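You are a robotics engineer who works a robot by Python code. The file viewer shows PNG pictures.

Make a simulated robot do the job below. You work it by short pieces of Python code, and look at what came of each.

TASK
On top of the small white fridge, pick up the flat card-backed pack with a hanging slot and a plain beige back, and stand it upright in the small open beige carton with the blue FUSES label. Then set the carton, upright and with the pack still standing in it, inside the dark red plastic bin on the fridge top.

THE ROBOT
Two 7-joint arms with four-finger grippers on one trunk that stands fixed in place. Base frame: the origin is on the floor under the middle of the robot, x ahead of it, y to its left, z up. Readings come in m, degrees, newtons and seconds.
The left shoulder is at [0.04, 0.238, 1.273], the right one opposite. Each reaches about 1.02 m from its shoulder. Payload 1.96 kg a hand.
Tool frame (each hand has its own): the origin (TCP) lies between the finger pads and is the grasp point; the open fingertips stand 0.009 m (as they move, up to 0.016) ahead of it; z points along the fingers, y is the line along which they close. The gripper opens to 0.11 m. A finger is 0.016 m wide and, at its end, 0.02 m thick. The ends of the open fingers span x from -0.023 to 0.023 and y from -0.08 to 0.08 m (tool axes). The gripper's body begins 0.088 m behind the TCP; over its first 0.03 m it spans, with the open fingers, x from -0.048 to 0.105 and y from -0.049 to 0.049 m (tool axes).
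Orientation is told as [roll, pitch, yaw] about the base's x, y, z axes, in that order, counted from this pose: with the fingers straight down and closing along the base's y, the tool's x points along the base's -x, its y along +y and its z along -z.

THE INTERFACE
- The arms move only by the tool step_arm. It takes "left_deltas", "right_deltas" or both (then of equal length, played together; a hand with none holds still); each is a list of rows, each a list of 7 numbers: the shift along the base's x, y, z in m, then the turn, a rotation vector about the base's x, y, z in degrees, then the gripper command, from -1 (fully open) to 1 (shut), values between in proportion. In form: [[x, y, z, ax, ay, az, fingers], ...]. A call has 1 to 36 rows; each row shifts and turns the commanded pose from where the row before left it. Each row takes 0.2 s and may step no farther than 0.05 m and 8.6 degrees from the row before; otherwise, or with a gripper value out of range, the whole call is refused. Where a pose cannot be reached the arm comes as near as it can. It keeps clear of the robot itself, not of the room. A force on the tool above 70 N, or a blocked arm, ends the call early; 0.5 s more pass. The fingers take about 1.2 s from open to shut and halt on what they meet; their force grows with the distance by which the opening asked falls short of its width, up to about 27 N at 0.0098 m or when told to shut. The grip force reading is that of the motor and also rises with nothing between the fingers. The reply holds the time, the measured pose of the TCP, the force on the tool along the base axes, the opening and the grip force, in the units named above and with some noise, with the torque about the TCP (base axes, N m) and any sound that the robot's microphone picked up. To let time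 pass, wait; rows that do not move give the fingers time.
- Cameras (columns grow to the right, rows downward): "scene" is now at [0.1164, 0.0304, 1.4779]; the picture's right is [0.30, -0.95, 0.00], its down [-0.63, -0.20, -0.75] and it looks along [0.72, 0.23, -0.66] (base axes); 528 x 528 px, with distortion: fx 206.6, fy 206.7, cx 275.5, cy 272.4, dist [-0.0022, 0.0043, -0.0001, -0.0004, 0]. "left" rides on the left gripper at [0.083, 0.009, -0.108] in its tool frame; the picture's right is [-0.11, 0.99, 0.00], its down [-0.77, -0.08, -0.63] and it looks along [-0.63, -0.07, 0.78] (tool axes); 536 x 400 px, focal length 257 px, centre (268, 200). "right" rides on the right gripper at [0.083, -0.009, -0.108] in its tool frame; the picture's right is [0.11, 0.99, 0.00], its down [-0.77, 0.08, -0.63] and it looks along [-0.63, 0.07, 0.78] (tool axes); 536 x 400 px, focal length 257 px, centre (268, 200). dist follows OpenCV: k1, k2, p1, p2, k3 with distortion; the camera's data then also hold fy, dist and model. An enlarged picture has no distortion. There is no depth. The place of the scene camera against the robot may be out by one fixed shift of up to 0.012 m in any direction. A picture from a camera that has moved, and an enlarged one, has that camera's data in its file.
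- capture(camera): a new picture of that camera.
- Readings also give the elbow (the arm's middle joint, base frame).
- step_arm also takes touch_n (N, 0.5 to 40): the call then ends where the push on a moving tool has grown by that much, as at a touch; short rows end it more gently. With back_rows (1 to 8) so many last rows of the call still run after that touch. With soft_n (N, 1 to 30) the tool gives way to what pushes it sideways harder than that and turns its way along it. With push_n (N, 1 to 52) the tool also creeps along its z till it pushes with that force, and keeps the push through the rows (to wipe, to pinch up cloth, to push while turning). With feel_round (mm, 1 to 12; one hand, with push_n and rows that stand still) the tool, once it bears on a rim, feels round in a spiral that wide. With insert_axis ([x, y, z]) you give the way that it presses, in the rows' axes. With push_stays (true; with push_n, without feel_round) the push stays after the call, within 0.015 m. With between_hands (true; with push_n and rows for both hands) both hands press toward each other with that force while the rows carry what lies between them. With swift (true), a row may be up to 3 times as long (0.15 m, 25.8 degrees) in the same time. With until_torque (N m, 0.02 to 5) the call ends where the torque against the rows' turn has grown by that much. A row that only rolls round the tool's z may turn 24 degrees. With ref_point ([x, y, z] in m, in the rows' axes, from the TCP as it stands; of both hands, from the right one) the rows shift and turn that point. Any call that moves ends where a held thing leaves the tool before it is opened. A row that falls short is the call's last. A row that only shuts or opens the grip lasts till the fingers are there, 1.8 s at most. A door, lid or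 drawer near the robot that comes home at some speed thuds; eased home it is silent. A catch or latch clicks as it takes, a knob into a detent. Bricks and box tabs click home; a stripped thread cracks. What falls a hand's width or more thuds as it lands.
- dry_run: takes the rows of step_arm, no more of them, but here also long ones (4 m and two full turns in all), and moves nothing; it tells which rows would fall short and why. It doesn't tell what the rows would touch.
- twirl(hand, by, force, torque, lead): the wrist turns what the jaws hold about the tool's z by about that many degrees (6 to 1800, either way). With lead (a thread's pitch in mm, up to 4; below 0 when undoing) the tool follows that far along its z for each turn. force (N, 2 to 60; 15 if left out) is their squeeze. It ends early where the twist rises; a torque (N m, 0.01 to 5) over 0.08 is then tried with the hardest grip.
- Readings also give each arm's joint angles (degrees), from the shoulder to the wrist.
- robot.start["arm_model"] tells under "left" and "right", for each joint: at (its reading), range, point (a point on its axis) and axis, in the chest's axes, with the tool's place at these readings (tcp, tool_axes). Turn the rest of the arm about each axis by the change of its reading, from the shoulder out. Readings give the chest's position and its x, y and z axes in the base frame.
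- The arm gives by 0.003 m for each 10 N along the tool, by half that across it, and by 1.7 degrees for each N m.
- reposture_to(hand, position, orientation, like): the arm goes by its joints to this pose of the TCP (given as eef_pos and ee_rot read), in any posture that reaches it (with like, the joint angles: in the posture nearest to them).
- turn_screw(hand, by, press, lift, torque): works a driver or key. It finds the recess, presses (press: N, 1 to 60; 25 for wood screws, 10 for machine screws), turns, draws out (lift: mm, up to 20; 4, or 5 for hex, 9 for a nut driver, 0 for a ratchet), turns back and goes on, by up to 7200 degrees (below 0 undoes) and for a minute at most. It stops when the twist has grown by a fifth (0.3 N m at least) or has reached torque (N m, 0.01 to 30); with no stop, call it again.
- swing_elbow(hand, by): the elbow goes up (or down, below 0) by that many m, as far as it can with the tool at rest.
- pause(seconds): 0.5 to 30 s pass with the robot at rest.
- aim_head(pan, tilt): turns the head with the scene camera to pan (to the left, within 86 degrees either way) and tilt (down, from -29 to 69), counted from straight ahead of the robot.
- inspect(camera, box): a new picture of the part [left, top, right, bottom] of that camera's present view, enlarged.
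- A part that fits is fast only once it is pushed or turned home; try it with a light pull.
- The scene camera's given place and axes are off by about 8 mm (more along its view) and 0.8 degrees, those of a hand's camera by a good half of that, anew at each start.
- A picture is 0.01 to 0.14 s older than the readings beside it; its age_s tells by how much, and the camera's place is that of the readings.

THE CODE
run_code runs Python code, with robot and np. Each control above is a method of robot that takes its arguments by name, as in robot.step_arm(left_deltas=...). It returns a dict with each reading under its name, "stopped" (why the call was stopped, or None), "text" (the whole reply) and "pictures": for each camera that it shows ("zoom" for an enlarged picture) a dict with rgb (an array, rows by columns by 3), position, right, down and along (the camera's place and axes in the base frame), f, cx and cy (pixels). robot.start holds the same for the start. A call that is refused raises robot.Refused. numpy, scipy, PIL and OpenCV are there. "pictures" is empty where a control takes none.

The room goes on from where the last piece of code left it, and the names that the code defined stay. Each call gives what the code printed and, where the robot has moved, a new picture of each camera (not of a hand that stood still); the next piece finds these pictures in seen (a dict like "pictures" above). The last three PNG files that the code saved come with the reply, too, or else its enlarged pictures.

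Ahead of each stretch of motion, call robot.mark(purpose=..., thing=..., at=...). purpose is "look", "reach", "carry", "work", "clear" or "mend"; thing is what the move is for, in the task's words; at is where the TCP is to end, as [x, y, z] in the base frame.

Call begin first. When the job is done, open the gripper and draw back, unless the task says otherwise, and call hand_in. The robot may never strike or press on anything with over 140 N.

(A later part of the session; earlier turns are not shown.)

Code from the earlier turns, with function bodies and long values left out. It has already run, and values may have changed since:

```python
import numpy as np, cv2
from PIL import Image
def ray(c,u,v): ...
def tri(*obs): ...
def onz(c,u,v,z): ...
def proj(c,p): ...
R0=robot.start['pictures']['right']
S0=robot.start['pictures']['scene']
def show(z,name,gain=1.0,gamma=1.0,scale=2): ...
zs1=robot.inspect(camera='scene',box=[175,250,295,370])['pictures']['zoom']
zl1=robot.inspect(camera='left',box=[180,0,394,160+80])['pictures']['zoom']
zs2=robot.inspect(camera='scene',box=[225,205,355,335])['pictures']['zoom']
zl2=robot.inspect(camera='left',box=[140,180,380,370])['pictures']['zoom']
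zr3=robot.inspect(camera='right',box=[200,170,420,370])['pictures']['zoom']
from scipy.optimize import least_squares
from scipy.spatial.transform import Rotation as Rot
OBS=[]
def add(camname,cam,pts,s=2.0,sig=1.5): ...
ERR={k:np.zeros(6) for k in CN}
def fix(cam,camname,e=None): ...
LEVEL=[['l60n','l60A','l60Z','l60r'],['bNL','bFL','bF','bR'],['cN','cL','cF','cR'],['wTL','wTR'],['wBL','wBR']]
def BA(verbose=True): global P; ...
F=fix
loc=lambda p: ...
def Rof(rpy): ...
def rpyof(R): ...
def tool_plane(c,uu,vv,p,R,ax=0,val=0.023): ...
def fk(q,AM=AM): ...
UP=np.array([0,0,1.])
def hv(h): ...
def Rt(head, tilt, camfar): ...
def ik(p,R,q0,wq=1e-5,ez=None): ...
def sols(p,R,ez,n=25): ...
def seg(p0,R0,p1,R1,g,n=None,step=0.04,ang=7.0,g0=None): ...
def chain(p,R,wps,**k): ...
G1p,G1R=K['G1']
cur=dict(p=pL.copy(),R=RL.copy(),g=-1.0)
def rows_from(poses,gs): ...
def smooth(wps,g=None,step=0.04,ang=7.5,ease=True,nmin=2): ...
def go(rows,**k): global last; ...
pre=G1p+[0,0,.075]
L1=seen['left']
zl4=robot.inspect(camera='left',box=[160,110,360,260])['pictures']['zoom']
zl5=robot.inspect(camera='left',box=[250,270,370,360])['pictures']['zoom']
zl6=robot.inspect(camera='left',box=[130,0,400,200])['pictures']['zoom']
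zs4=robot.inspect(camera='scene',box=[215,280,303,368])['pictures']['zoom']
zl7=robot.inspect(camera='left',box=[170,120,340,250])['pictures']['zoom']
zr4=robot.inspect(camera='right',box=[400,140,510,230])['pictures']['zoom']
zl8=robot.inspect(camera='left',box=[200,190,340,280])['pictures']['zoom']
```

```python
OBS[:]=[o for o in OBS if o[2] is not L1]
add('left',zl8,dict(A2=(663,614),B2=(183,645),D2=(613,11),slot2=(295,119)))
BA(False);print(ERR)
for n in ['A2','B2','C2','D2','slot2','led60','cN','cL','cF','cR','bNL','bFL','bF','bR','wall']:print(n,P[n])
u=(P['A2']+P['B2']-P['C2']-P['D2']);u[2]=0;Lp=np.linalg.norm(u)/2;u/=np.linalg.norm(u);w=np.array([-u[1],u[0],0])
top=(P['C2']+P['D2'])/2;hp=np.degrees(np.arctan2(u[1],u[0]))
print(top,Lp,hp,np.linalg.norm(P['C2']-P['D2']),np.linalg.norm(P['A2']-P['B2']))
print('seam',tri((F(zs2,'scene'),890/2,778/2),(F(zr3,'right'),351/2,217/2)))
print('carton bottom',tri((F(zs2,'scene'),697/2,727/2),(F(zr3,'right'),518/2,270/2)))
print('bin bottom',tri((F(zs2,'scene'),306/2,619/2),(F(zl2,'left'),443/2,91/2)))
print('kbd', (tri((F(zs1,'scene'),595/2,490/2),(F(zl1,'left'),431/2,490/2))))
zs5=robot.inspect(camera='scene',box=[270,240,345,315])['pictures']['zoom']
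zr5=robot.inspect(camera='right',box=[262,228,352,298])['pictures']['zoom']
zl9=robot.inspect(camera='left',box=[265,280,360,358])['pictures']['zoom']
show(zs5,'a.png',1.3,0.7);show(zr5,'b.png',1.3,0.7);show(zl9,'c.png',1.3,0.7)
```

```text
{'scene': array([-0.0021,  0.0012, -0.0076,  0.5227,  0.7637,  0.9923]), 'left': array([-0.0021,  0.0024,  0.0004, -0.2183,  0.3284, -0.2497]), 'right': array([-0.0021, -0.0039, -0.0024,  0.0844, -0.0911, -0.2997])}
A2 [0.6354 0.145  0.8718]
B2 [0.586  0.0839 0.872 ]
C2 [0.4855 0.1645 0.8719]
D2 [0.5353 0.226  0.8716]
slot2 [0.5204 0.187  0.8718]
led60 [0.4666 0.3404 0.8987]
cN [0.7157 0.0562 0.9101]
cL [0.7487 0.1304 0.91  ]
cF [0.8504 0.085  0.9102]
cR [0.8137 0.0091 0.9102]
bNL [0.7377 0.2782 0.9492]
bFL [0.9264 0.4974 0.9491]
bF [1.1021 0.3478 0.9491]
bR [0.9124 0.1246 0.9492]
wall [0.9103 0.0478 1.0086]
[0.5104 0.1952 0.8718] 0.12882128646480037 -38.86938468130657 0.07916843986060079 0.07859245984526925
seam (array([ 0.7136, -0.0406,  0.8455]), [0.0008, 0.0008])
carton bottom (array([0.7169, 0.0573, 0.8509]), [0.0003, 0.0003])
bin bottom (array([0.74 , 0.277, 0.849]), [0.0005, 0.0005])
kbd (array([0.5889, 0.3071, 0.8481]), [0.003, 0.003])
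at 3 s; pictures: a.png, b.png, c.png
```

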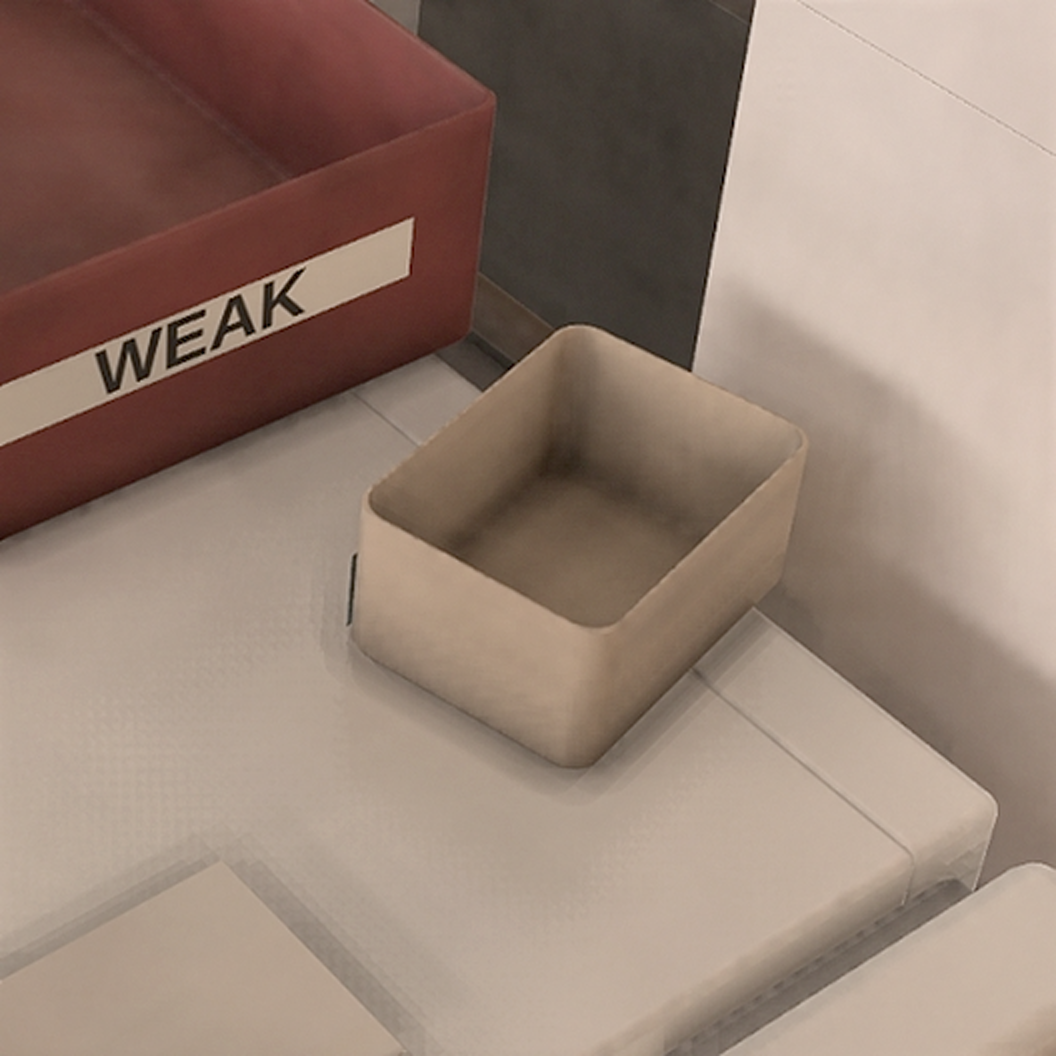

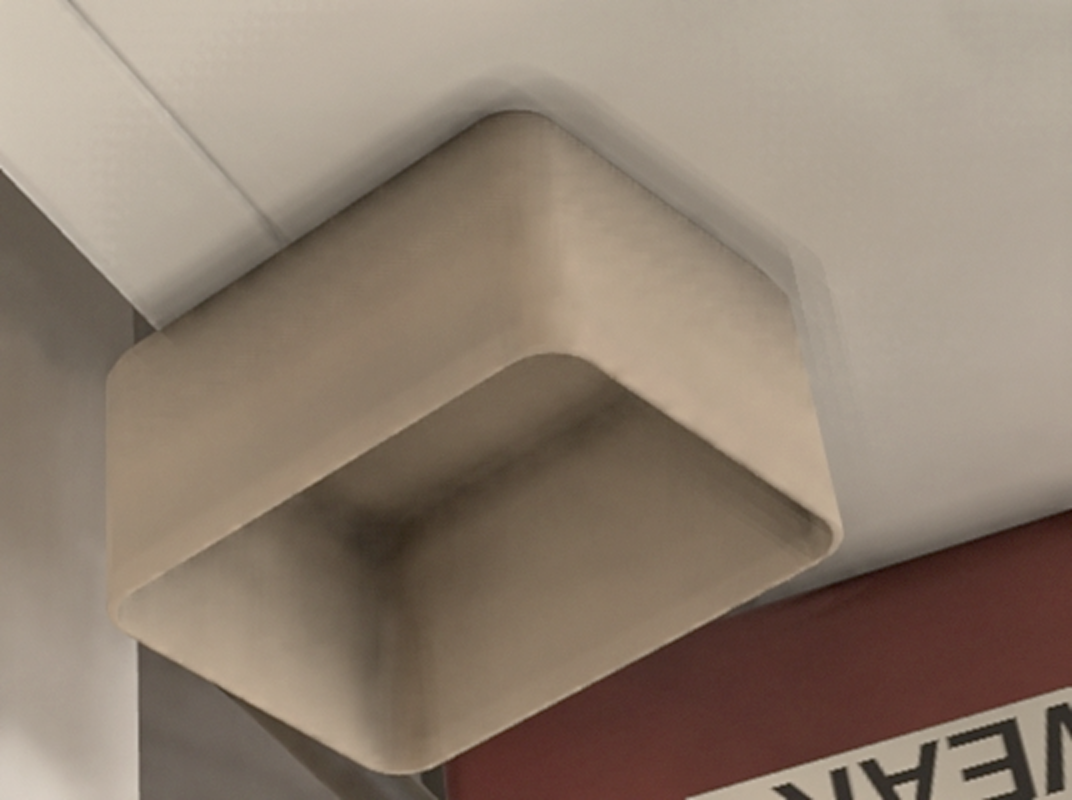

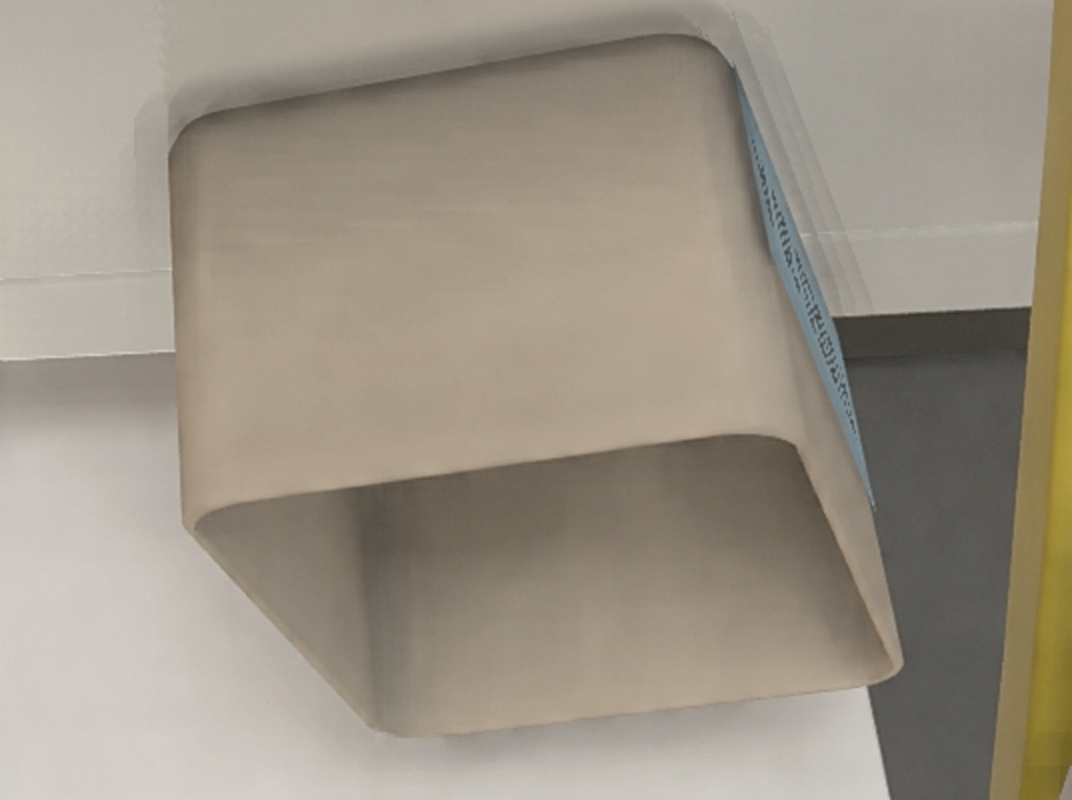

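```python
from scipy.ndimage import map_coordinates,gaussian_filter
def rr(cx,cy,h,L,W,z,r=0.009,n=8):
    a=hv(h);b=hv(h+90);pts=[]
    for k,(sx,sy) in enumerate([(1,1),(-1,1),(-1,-1),(1,-1)]):
        for t in np.linspace(0,90,n):
            th=np.radians(t+90*k);pts.append(np.array([cx,cy,z])+a*(sx*(L/2-r)+r*np.cos(th))+b*(sy*(W/2-r)+r*np.sin(th)))
    return np.array(pts)
def overlay(z,k,polys,name,gain=1.3,gamma=0.7,scale=2):
    im=np.clip((z['rgb']/255.*gain)**gamma,0,1);im=cv2.resize((im*255).astype(np.uint8),None,fx=scale,fy=scale,interpolation=cv2.INTER_CUBIC)
    c=F(z,k)
    for pl,col in polys:
        q=np.array([proj(c,p)*scale for p in pl]);cv2.polylines(im,[np.round(q*16).astype(np.int32)],True,col,1,cv2.LINE_AA,4)
    Image.fromarray(im).save(name)
def side_pts(x,side,inner,ts):
    cx,cy,h,L,W,z,t=x;a=hv(h);b=hv(h+90);o=t if inner else 0;c=np.array([cx,cy,z])
    if side=='far': return [c+a*(L/2-o)+b*s*(W/2-.014) for s in ts]
    if side=='near': return [c-a*(L/2-o)+b*s*(W/2-.014) for s in ts]
    if side=='left': return [c+b*(W/2-o)+a*s*(L/2-.014) for s in ts]
    if side=='right': return [c-b*(W/2-o)+a*s*(L/2-.014) for s in ts]
def find_edges(z,k,x,spec,rad=7):
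    c=F(z,k);g=gaussian_filter(z['rgb'].astype(float),(1,1,0));out=[]
    for side,inner in spec:
        pts=side_pts(x,side,inner,np.linspace(-1,1,9));q=np.array([proj(c,p) for p in pts]);d=q[-1]-q[0];d/=np.linalg.norm(d);nrm=np.array([-d[1],d[0]])
        for qq in q:
            s=np.arange(-rad,rad+.01,.25);pr=np.array([np.mean([map_coordinates(g[...,ch],[(qq[1]-.5+s*nrm[1]+o*d[1]),(qq[0]-.5+s*nrm[0]+o*d[0])],order=1) for o in (-3,0,3)],0) for ch in range(3)])
            gr=np.linalg.norm(np.gradient(pr,axis=1),axis=0);i=gr.argmax();out.append((c,side,inner,qq+s[i]*nrm))
    return out
def fit_rim(x,views,iters=3):
    for it in range(iters):
        E=sum([find_edges(z,k,x,spec,rad=9 if it==0 else 5) for z,k,spec in views],[])
        def f(x):
            r=[]
            for c,side,inner,q in E:
                a,b=[proj(c,p) for p in side_pts(x,side,inner,[-1,1])];d=(b-a)/np.linalg.norm(b-a);r.append((q-a)[0]*d[1]-(q-a)[1]*d[0])
            return np.array(r+[(x[6]-0.0015)/0.0003])
        s=least_squares(f,x,loss='soft_l1',x_scale=[.001,.001,1,.001,.001,.001,.001]);x=s.x
    print(x,np.sqrt(np.mean(s.fun**2)));return x
x0=np.array([.782,.0702,-25,.115,.088,.910,.0015])
views=[(zs5,'scene',[('near',1),('right',1),('left',0),('far',0)]),(zr5,'right',[('near',1),('right',1),('left',0),('far',0)]),(zl9,'left',[('near',1),('left',1),('right',0),('far',0)])]
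CX=fit_rim(x0,views)
polys=[(rr(*CX[:6]),(0,255,0)),(rr(*CX[:5],0.848),(255,0,0))]
overlay(zs5,'scene',polys,'a.png');overlay(zr5,'right',polys,'b.png');overlay(zl9,'left',polys,'c.png')
cl=lambda p:np.array([(p-np.r_[CX[:2],0])@hv(CX[2]),(p-np.r_[CX[:2],0])@hv(CX[2]+90),p[2]])
for z,k,a,b in [(zl9,'left',0,360),(zl9,'left',175,352),(zl9,'left',835,317),(zl9,'left',1030,307),(zs5,'scene',752,607),(zs5,'scene',435,352),(zr5,'right',160,330)]:
    print(k,cl(onz(F(z,k),a/2,b/2,0.847)))
```

```text
[  0.7838   0.07   -24.8239   0.1188   0.0888   0.9091   0.0014] 0.4664244918800893
left [ 0.0297 -0.104   0.847 ]
left [ 0.0381 -0.0725  0.847 ]
left [0.067  0.0447 0.847 ]
left [0.0755 0.0786 0.847 ]
scene [ 0.0428 -0.0414  0.847 ]
scene [0.0824 0.1097 0.847 ]
right [ 0.0432 -0.0398  0.847 ]
at 3 s; pictures: a.png, b.png, c.png
```

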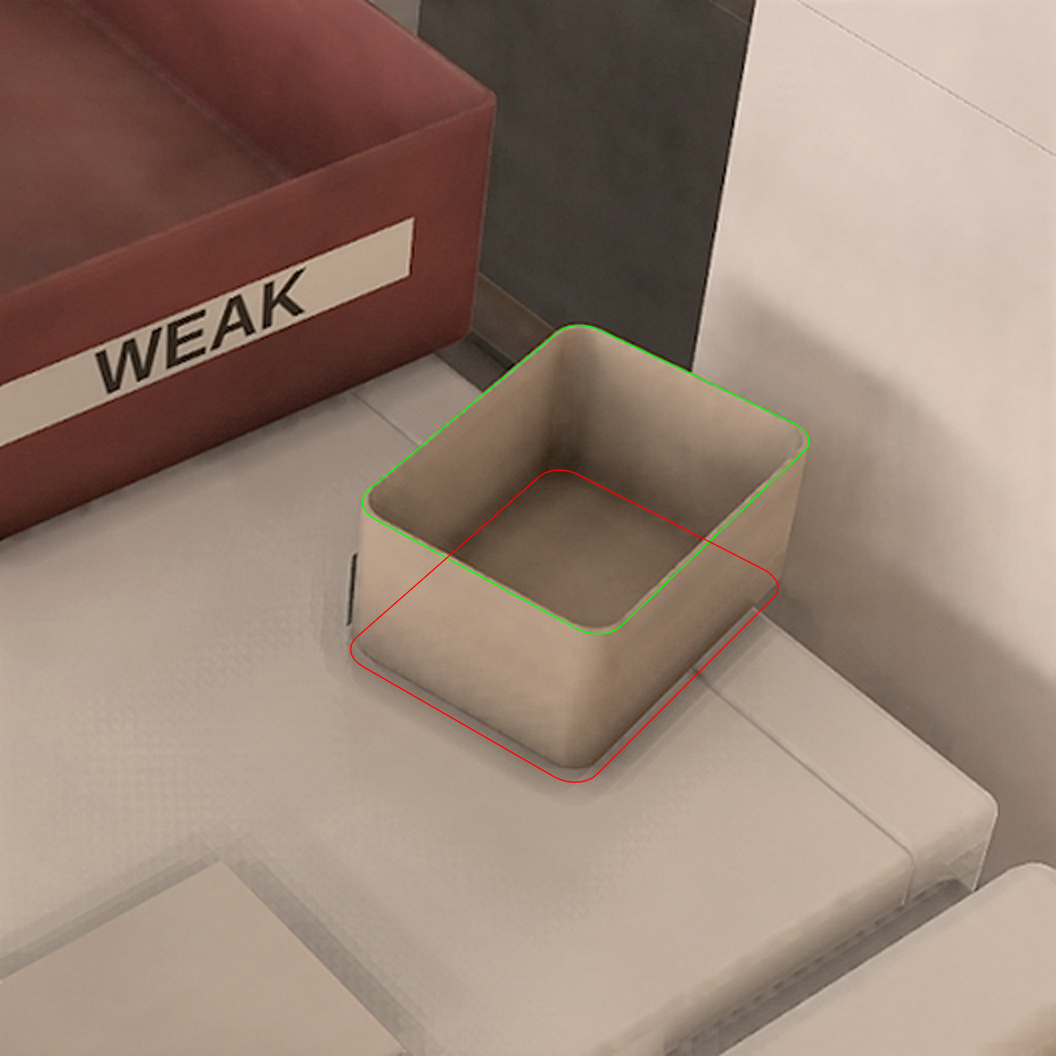

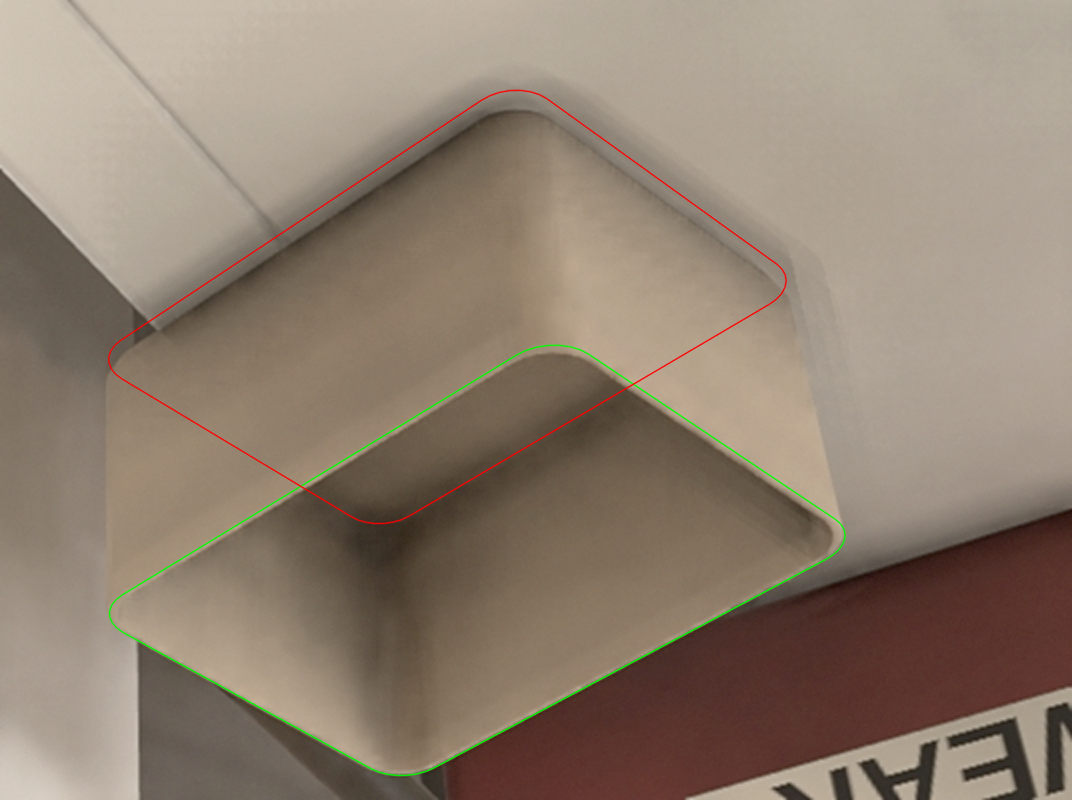

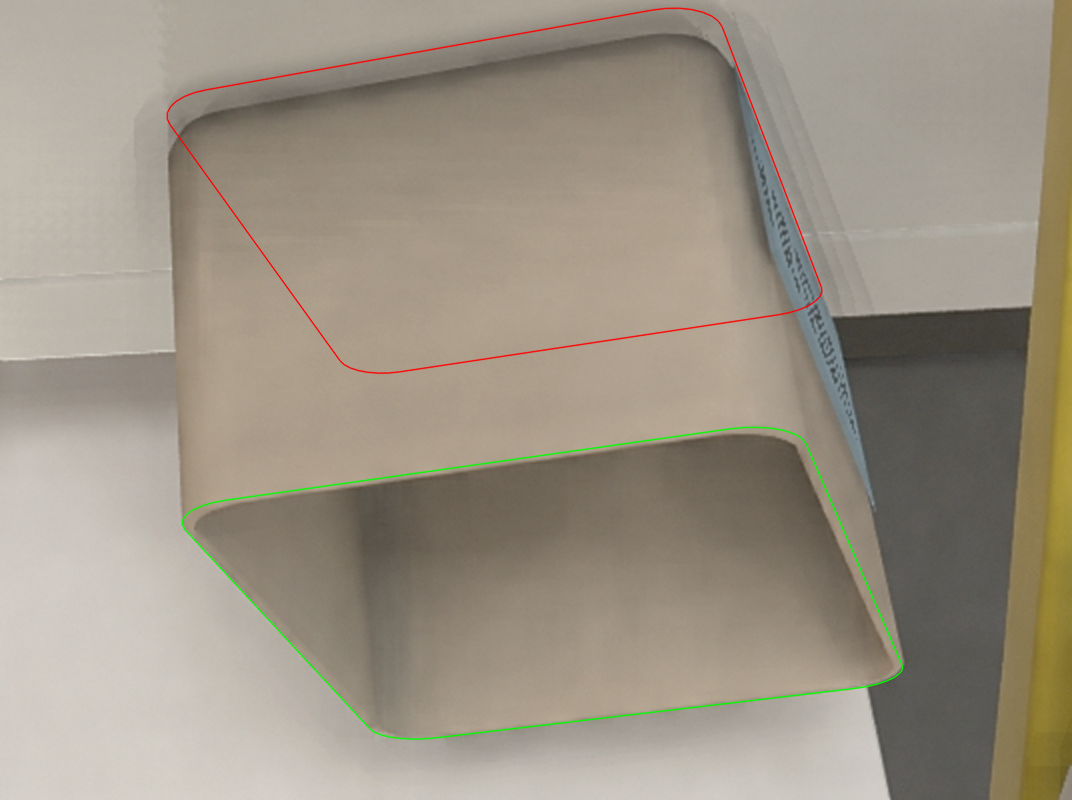

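```python
print('door top',tri((F(zs2,'scene'),965/2,785/2),(F(zr3,'right'),278/2,211/2)))
Gp=top+0.027*u;Gp[2]=0.868;GR=Rt(hp,7,False)
robot.mark(purpose='reach',thing='flat card-backed pack',at=[float(x) for x in Gp])
rows=smooth([(Gp+[-.012,.02,.06],GR),(Gp+[0,0,.035],GR)],g=-0.85,step=0.03);print(len(rows))
print(robot.dry_run(left_deltas=rows)['text'])
r=go(rows)
zl10=robot.inspect(camera='left',box=[120,80,420,300])['pictures']['zoom']
zs6=robot.inspect(camera='scene',box=[225,275,313,363])['pictures']['zoom']
card=[(np.array([P[n] for n in ['A2','B2','C2','D2']]),(0,255,0))]
overlay(zl10,'left',card,'a.png');overlay(zs6,'scene',card,'b.png')
```

```text
door top (array([ 0.7257, -0.0777,  0.84  ]), [0.0002, 0.0002])
6
every row is in reach
stopped None
time_s: 4.8
left_eef_pos: [0.5333, 0.1806, 0.9043]
left_ee_rot: [-0.2, -7.2, -39.1]
left_force: [-0.3, 0.0, 0.0]
left_torque: [0.0, 0.01, 0.04]
left_width: 0.1023
left_finger_force: 0.4
left_joint angles: [90.6, 39.5, -114.2, 113.4, -124.7, 73.4, -161.9]
left_elbow: [0.4018, 0.4978, 1.2632]
left joints allow a turn about the tool's z of: [20.0, -360.0]
at 5 s; pictures: scene, left, a.png, b.png
```

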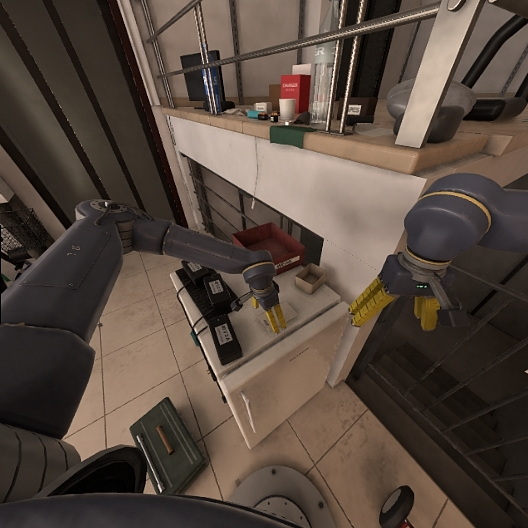

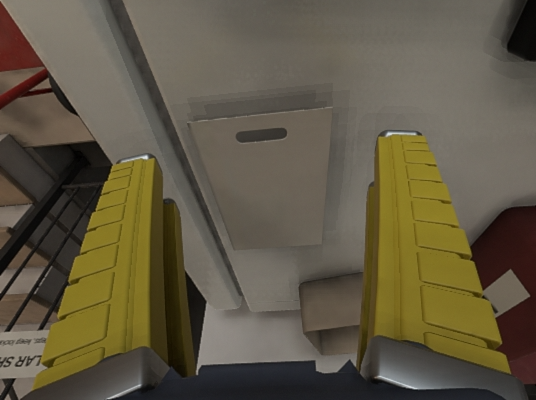

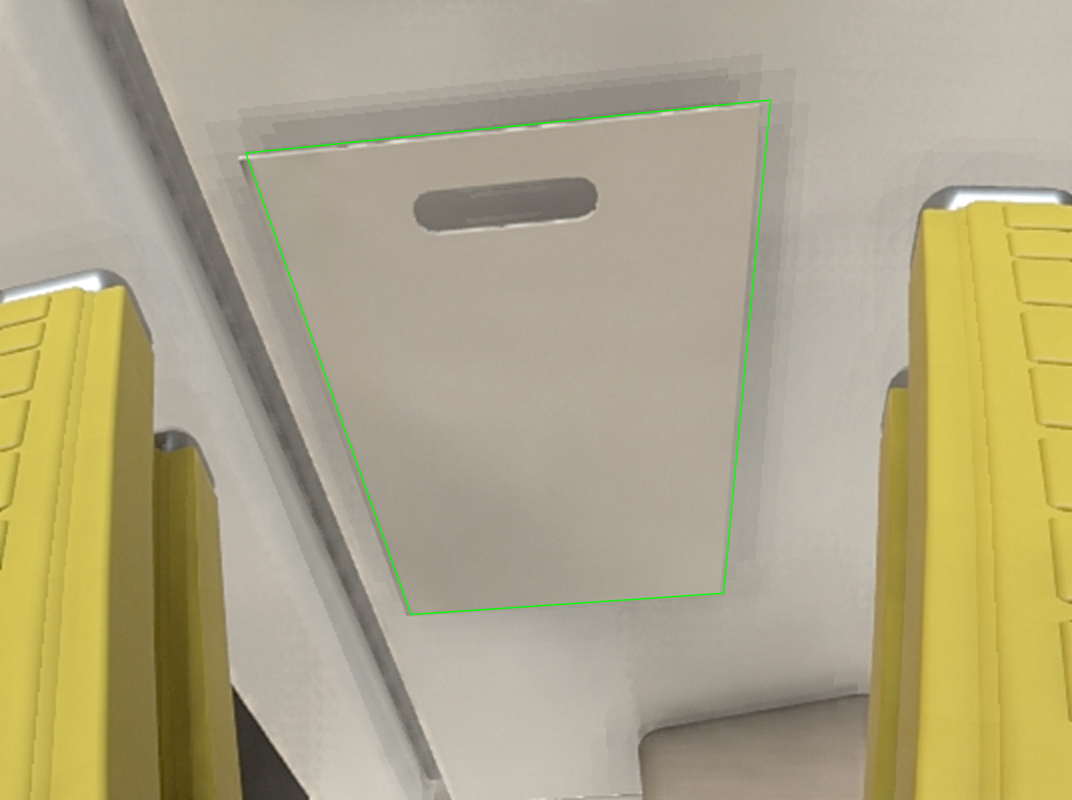

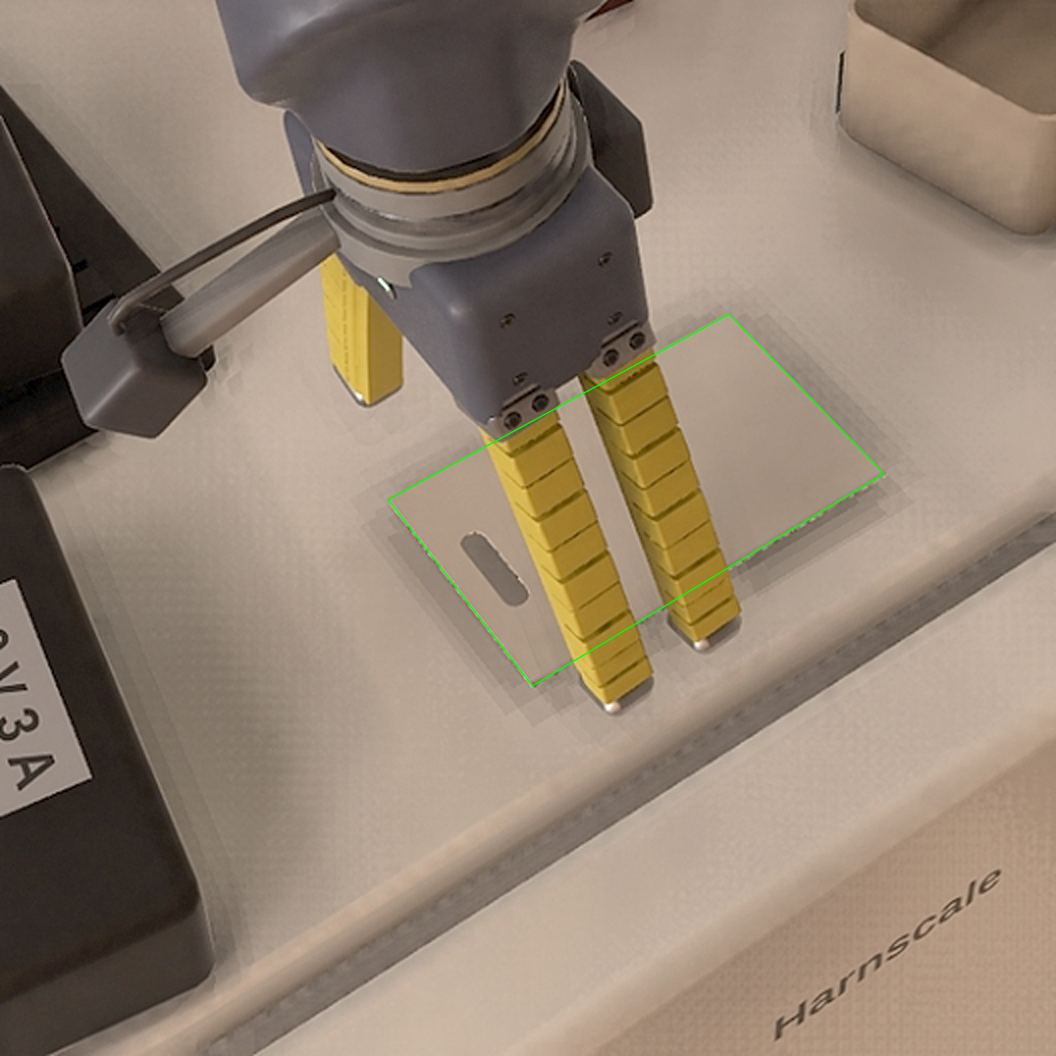

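```python
add('left',zl10,dict(A2=(721,593),B2=(406,615),C2=(239,158),D2=(763,102),slot2=(505,206)))
BA(False);print(ERR)
u=(P['A2']+P['B2']-P['C2']-P['D2']);u[2]=0;Lp=np.linalg.norm(u)/2;u/=np.linalg.norm(u);w=np.array([-u[1],u[0],0])
top=(P['C2']+P['D2'])/2;hp=np.degrees(np.arctan2(u[1],u[0]));print(top,Lp,hp,np.linalg.norm(P['C2']-P['D2']))
print(seen['left']['position'],zl10['position'])
# commanded pose
cur['p']=Gp+[0,0,.035]+(pre-np.array([0.4854,0.2592,0.9446]));cur['R']=GR@(Rof([0.1,-5.0,-38.8]).T@G1R)
def go(rows,**k):
    global last
    r=robot.step_arm(left_deltas=rows,**k);last=r
    if r['stopped'] is None:
        for x in rows: cur['p']=cur['p']+x[:3];cur['R']=Rot.from_rotvec(x[3:6],degrees=True).as_matrix()@cur['R']
    else: cur['p']=np.array(r['left_eef_pos']);cur['R']=Rof(r['left_ee_rot'])
    cur['g']=rows[-1][6]
    print('stopped',r['stopped'],'cmd',cur['p'],rpyof(cur['R']));print('\n'.join(l for l in r['text'].split('\n') if not l.startswith(('right','chest','head'))))
    return r
gw=lambda wd:1-2*wd/0.11
Gp=top+0.027*u;Gp[2]=top[2]-0.0035;GR=Rt(hp,7,False)
robot.mark(purpose='reach',thing='flat card-backed pack',at=[float(x) for x in Gp])
r=go(smooth([(Gp,GR)],step=0.012))
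if r['stopped'] is None and abs(r['left_force'][2])<3:
    r=go([[0,0,0,0,0,0,gw(0.072)],[0,0,0,0,0,0,gw(0.072)]])
```

```text
{'scene': array([-0.0051,  0.0003, -0.0105,  0.5475,  1.154 ,  1.1352]), 'left': array([ 0.0003,  0.0025,  0.0009, -0.4155, -0.1084, -0.0323]), 'right': array([-0.0033, -0.0044, -0.0048,  0.0424, -0.3446, -0.1186])}
[0.512  0.1943 0.8711] 0.12939157929707892 -39.28612608908268 0.07975753478851036
[0.464  0.2473 0.9989] [0.464  0.2473 0.9989]
stopped None cmd [0.5329 0.1772 0.8676] [ -0.      -7.     -39.2861]
time_s: 6.3
left_eef_pos: [0.533, 0.1768, 0.8676]
left_ee_rot: [-0.1, -7.2, -39.1]
left_force: [-0.6, 0.0, 0.3]
left_torque: [0.02, -0.02, -0.01]
left_width: 0.1023
left_finger_force: 0.0
left_joint angles: [87.0, 38.3, -115.0, 111.1, -127.3, 70.9, -160.4]
left_elbow: [0.4052, 0.4893, 1.2387]
left joints allow a turn about the tool's z of: [30.0, -360.0]
stopped None cmd [0.5329 0.1772 0.8676] [ -0.      -7.     -39.2861]
time_s: 7.5
left_eef_pos: [0.5329, 0.1768, 0.8672]
left_ee_rot: [0.0, -7.0, -39.2]
left_force: [-0.4, -0.2, -1.1]
left_mean force: [-0.17, 0.05, -0.37]
left_torque: [0.04, 0.05, -0.01]
left_width: 0.0807
left_finger_force: 17.7
left_joint angles: [87.0, 38.2, -115.1, 111.0, -127.2, 71.0, -160.5]
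left_elbow: [0.4052, 0.4893, 1.2387]
left joints allow a turn about the tool's z of: [30.0, -360.0]
at 8 s; pictures: scene, left
```

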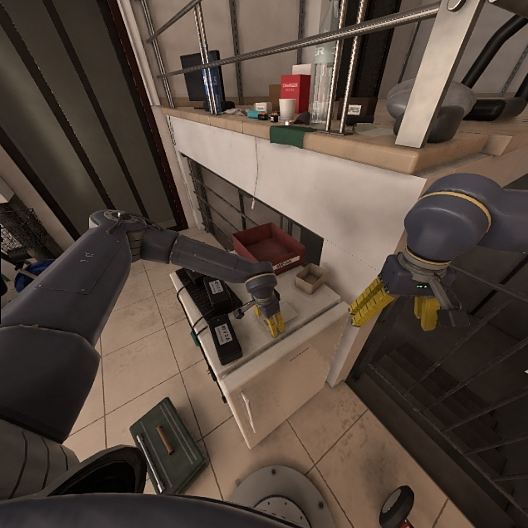

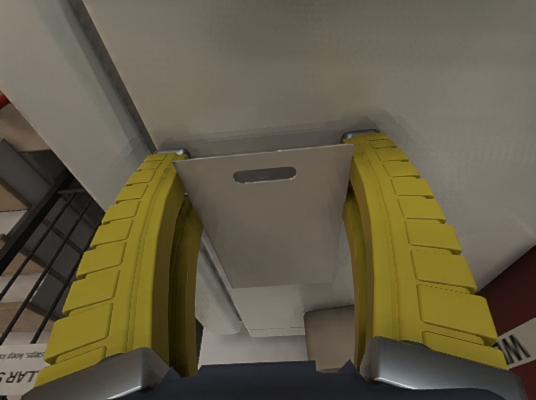

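```python
zh0=robot.inspect(camera='left',box=[140,110,400,305])['pictures']['zoom'];show(zh0,'a.png',1.3,0.7)
hc=CX[2];ca=hv(hc);cb=hv(hc+90);cc=np.r_[CX[:2],0]
q_now=np.array(last['left_joint angles'])
Lift=cur['p']+[0.01,-0.005,.09]
qa,e=ik(Lift,GR,q_now,1e-6,1.29);print(qa,e)
PR=Rt(hc,83,True)
Pp=cc+0.0*ca+[0,0,1.045]
qb,e=ik(Pp,PR,np.array([83,23,-124,84,-18,-52,-32.]),1e-6,1.25);print(qb,e)
ts=np.linspace(0,1,21)
path=[fk(qa+(qb-qa)*t) for t in ts]
cS,cR=F(S0,'scene'),F(R0,'right')
for t,(p,R,pts) in zip(ts,path):
    nrm=R@np.array([-np.sin(np.radians(7)),0,np.cos(np.radians(7))]);ctr=p-0.05*R[:,0]
    a=[np.degrees(np.arcsin(nrm@(c['position']-ctr)/np.linalg.norm(c['position']-ctr))) for c in (cS,cR)]
    print(round(t,2),p.round(3),(p-0.1*R[:,0]).round(3),np.round(a),proj(cS,ctr).round(),proj(cR,ctr).round())
```

```text
[  94.5289   39.281  -110.5878  113.6385 -120.6751   78.8211 -165.7612] 9.980737956073397e-10
[  89.114    28.7568 -120.4891   96.0182  -10.5033  -55.2357  -39.5342] 2.1225291006477906e-09
0.0 [0.543 0.172 0.958] [0.62  0.109 0.97 ] [-54. -35.] [283. 295.] [397. 246.]
0.05 [0.54  0.149 0.954] [0.622 0.095 0.969] [-52. -32.] [289. 297.] [386. 242.]
0.1 [0.537 0.127 0.953] [0.625 0.082 0.969] [-49. -28.] [294. 298.] [377. 240.]
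0.15 [0.537 0.104 0.954] [0.629 0.07  0.969] [-47. -25.] [299. 298.] [367. 239.]
0.2 [0.538 0.082 0.958] [0.634 0.06  0.97 ] [-45. -23.] [304. 298.] [357. 239.]
0.25 [0.541 0.062 0.963] [0.64  0.052 0.971] [-43. -20.] [308. 298.] [348. 240.]
0.3 [0.546 0.043 0.97 ] [0.646 0.044 0.971] [-41. -18.] [313. 297.] [339. 242.]
0.35 [0.554 0.025 0.978] [0.653 0.039 0.971] [-40. -16.] [316. 295.] [331. 245.]
0.4 [0.565 0.01  0.987] [0.66  0.034 0.971] [-39. -15.] [320. 293.] [323. 250.]
0.45 [ 0.578 -0.002  0.996] [0.668 0.032 0.97 ] [-39. -14.] [323. 290.] [316. 255.]
0.5 [ 0.593 -0.012  1.006] [0.676 0.03  0.969] [-38. -14.] [325. 287.] [310. 261.]
0.55 [ 0.611 -0.018  1.015] [0.685 0.029 0.967] [-39. -14.] [326. 284.] [305. 268.]
0.6 [ 0.63  -0.022  1.023] [0.694 0.029 0.965] [-40. -15.] [327. 281.] [301. 274.]
0.65 [ 0.65  -0.021  1.031] [0.703 0.031 0.963] [-41. -17.] [328. 277.] [298. 281.]
0.7 [ 0.672 -0.018  1.037] [0.712 0.033 0.961] [-42. -19.] [327. 274.] [296. 287.]
0.75 [ 0.693 -0.01   1.042] [0.722 0.037 0.959] [-44. -22.] [326. 271.] [296. 293.]
0.8 [0.714 0.    1.045] [0.732 0.042 0.956] [-46. -25.] [324. 268.] [296. 299.]
0.85 [0.734 0.014 1.047] [0.742 0.048 0.953] [-49. -28.] [322. 265.] [298. 304.]
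0.9 [0.753 0.03  1.048] [0.752 0.055 0.951] [-51. -32.] [319. 262.] [301. 308.]
0.95 [0.769 0.049 1.047] [0.763 0.065 0.948] [-54. -36.] [316. 260.] [305. 312.]
1.0 [0.784 0.07  1.045] [0.773 0.075 0.946] [-56. -40.] [312. 258.] [310. 316.]
at 8 s; pictures: a.png
```

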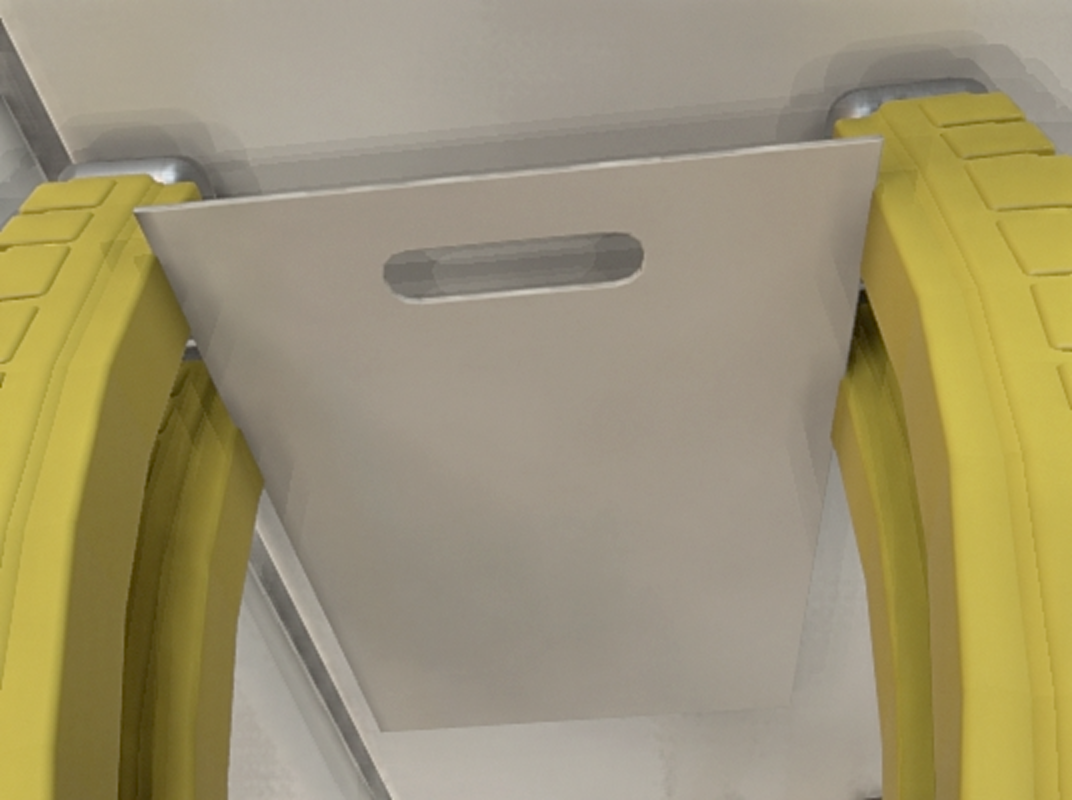

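```python
robot.mark(purpose='carry',thing='flat card-backed pack',at=[float(x) for x in (cc+0.033*ca+[0,0,.951])])
wps=[(cur['p']+[0,0,.04],GR)]+[(p+[0,0,.01],R) for p,R,_ in path[0:11]]
rows=smooth(wps,step=0.03,ang=7);print(len(rows))
rest=[(p+[0,0,.01*(1-i/9)],R) for i,(p,R,_) in enumerate(path[11:])]
sv=dict(cur);cur.update(p=wps[-1][0],R=wps[-1][1]);rows2=smooth(rest,step=0.03,ang=7);cur.update(sv)
d=robot.dry_run(left_deltas=rows+rows2)['text'];print(len(rows2),d)
if d.startswith('every'):
    r=go(rows)
    zh1=robot.inspect(camera='left',box=[140,110,400,305])['pictures']['zoom'];show(zh1,'a.png',1.3,0.7)
    zr6=robot.inspect(camera='right',box=[240,205,380,310])['pictures']['zoom'];show(zr6,'b.png',1.3,0.7)
    zs7=robot.inspect(camera='scene',box=[275,245,363,333])['pictures']['zoom'];show(zs7,'c.png',1.3,0.7)
```

```text
19
17 every row is in reach
stopped None cmd [ 0.5933 -0.0119  1.0156] [-54.6688  21.5505  26.5725]
time_s: 11.8
left_eef_pos: [0.5924, -0.0126, 1.0146]
left_ee_rot: [-54.9, 21.5, 26.5]
left_force: [-0.5, 0.5, -1.3]
left_torque: [-0.04, 0.03, 0.02]
left_width: 0.0807
left_finger_force: 17.7
left_joint angles: [65.9, 36.8, -77.0, 105.5, -103.4, 43.4, -95.5]
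left_elbow: [0.3828, 0.4775, 1.1274]
left joints allow a turn about the tool's z of: [80.0, -310.0]
at 12 s; pictures: scene, left, a.png, b.png, c.png
```

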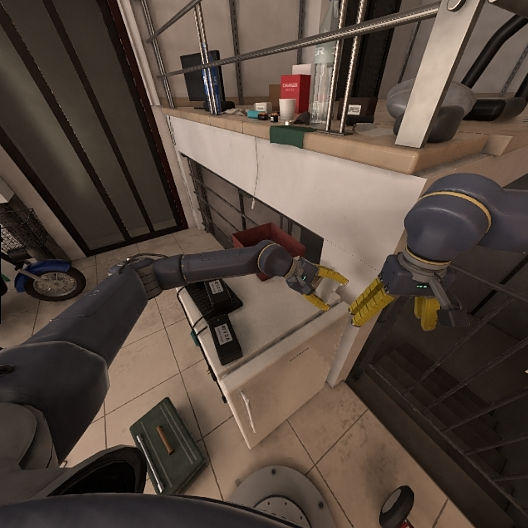

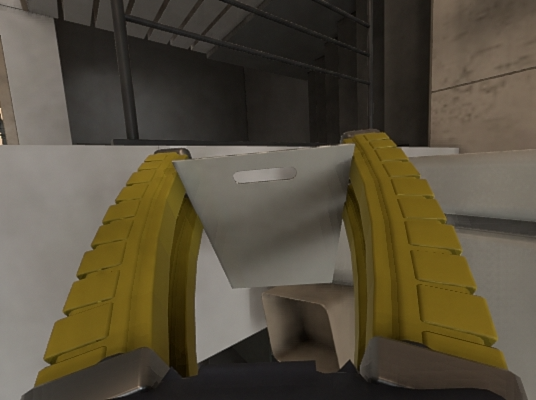

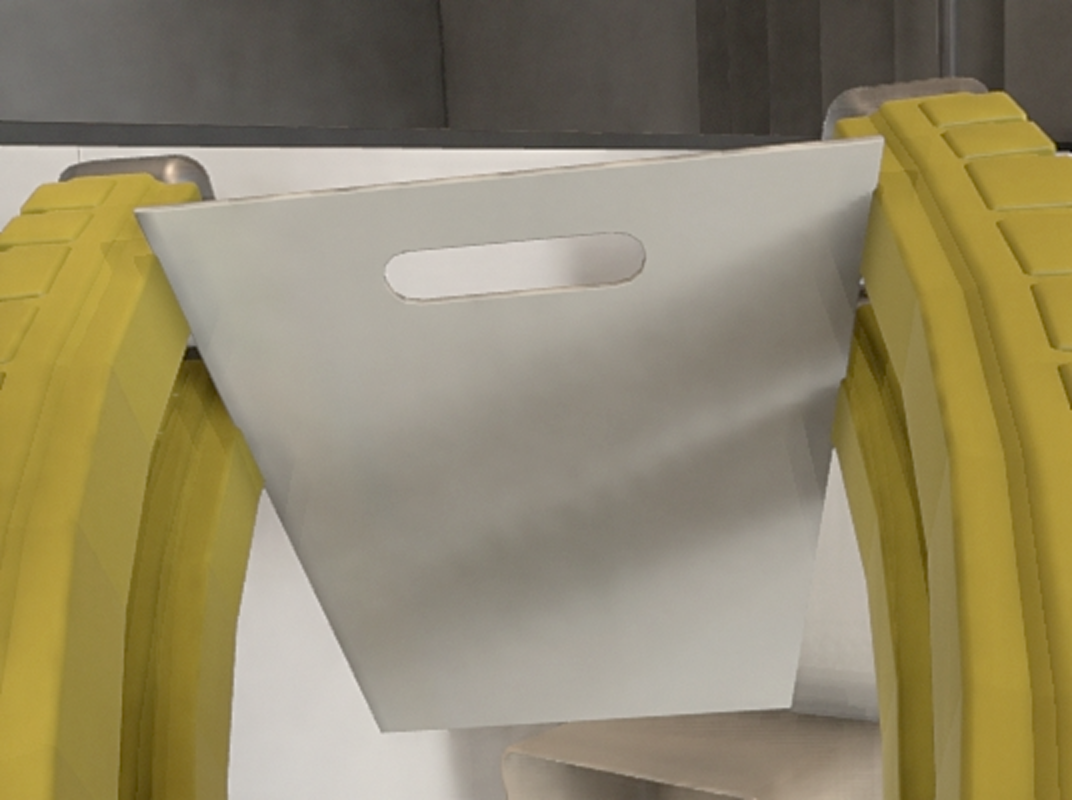

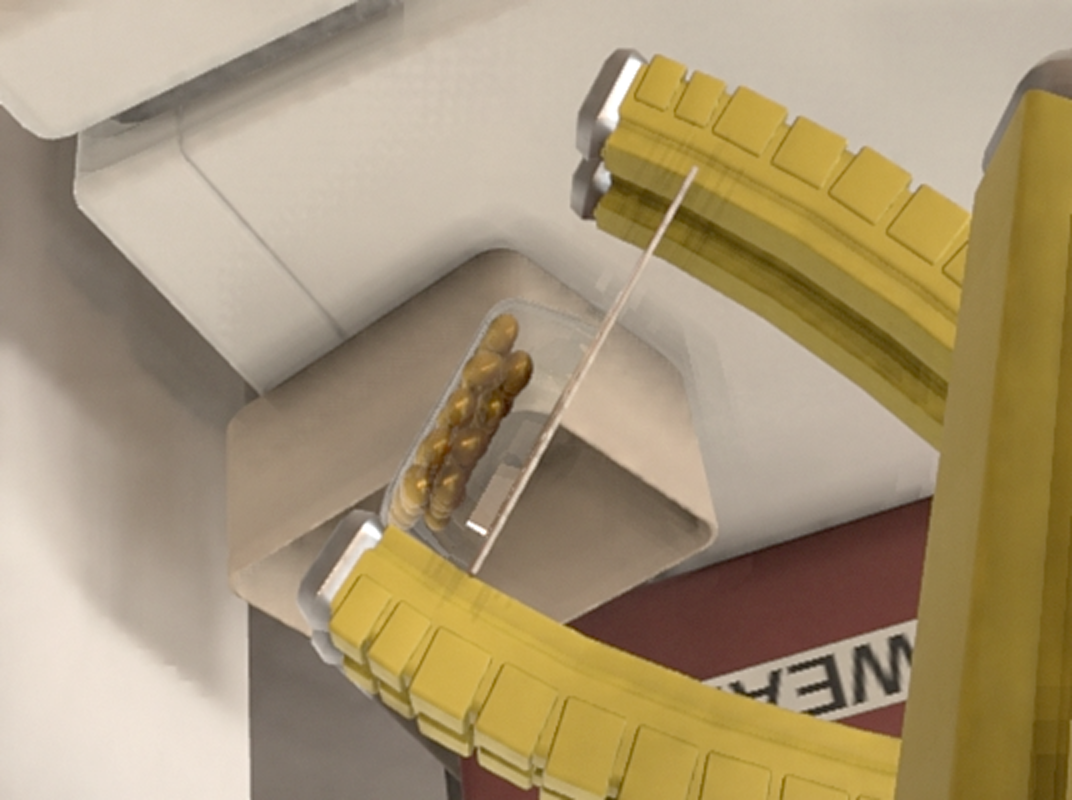

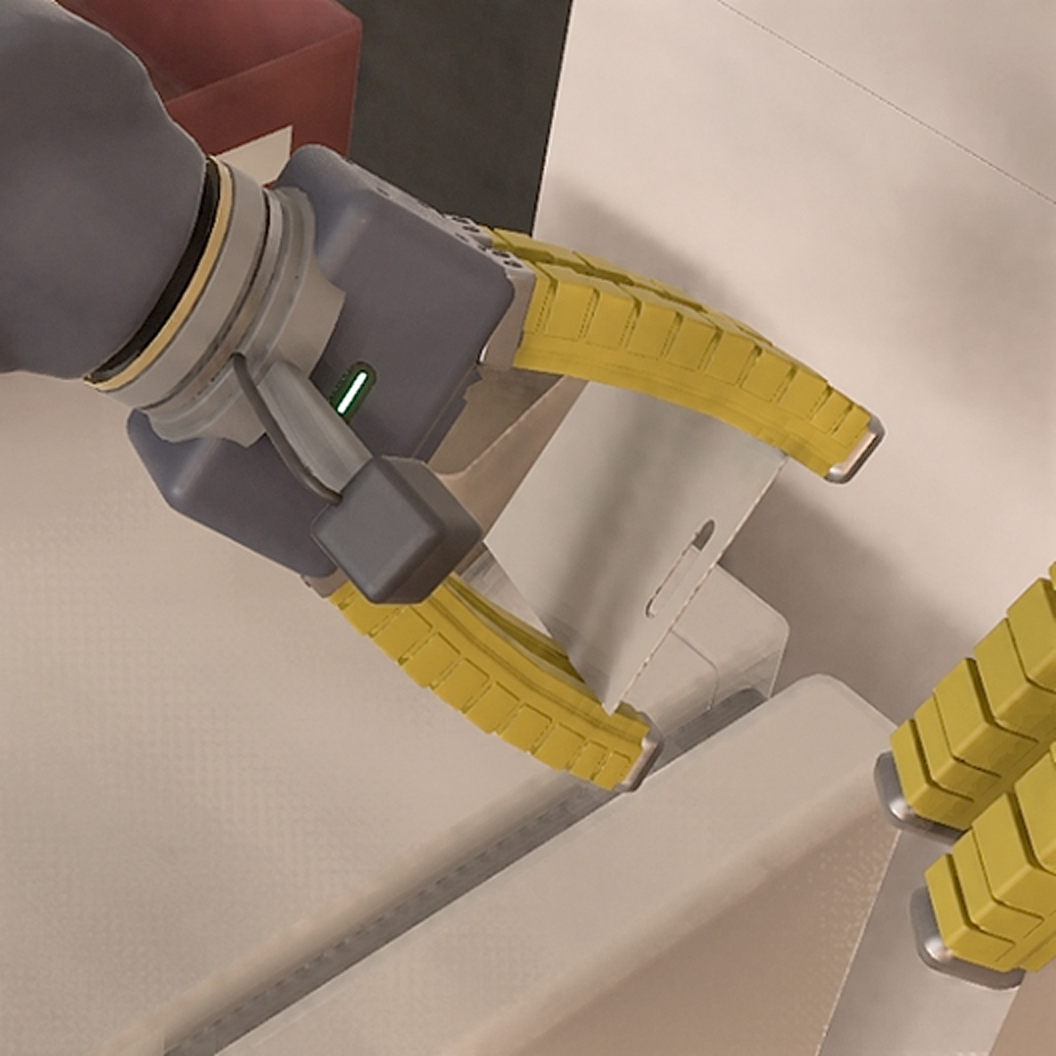

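```python
pT=np.array(last['left_eef_pos']);RT=Rof(last['left_ee_rot'])
Wp=0.0795
def card_pts(x): # x: centre of slot end in tool frame, rotvec of card frame (cols u,w,n) in tool frame
    Rc=Rot.from_rotvec(x[3:6]).as_matrix();uu,ww=Rc[:,0],Rc[:,1]
    return dict(A=x[:3]+Lp*uu+Wp/2*ww,B=x[:3]+Lp*uu-Wp/2*ww,C=x[:3]-Wp/2*ww,D=x[:3]+Wp/2*ww)
Rg=Rof([0.0,-7.0,-39.2]);pg=np.array([0.5329,0.1768,0.8672])
xg=np.r_[Rg.T@(top-pg),Rot.from_matrix(Rg.T@np.array([u,w,UP]).T).as_rotvec()]
ob=[(F(zh1,'left'),'C',135,211),(F(zh1,'left'),'D',883,139),(F(zh1,'left'),'A',791,708),(F(zh1,'left'),'B',382,732)]
def f(x):
    cp=card_pts(x);return np.concatenate([proj(c,pT+RT@cp[n])-np.array([a,b])/2 for c,n,a,b in ob])
s=least_squares(f,xg);XH=s.x;print(s.fun.round(1))
for x in (xg,XH): print({k:v.round(4) for k,v in card_pts(x).items()},Rot.from_rotvec(x[3:]).as_matrix().T.round(3).tolist())
cp=card_pts(XH)
for c,n,a,b in [(F(zr6,'right'),'D',695,168),(F(zr6,'right'),'C',473,573),(F(zs7,'scene'),'D',612,714),(F(zs7,'scene'),'C',788,453)]:
    print(n,proj(c,pT+RT@cp[n])*2,(a,b))
rows2=smooth(rest,step=0.03,ang=7);print(robot.dry_run(left_deltas=rows2)['text'])
```

```text
[-0.  -0.1  0.   0.1 -0.  -0.1  0.1  0.1]
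{'A': array([-0.1019,  0.0399,  0.0086]), 'B': array([-0.1018, -0.0396,  0.0086]), 'C': array([ 0.0266, -0.0394, -0.0072]), 'D': array([ 0.0265,  0.0401, -0.0072])} [[-0.993, -0.002, 0.122], [-0.001, 1.0, 0.0], [-0.122, -0.0, -0.993]]
{'A': array([-0.1033,  0.0416,  0.0071]), 'B': array([-0.1033, -0.0379,  0.007 ]), 'C': array([ 0.0251, -0.0379, -0.0089]), 'D': array([ 0.0251,  0.0416, -0.0089])} [[-0.992, 0.001, 0.124], [0.001, 1.0, 0.0], [-0.124, 0.001, -0.992]]
D [700.8908 167.9239] (695, 168)
C [481.88   569.3251] (473, 573)
D [603.7169 714.8905] (612, 714)
C [780.5703 456.7624] (788, 453)
every row is in reach
at 12 s; pictures: scene
```

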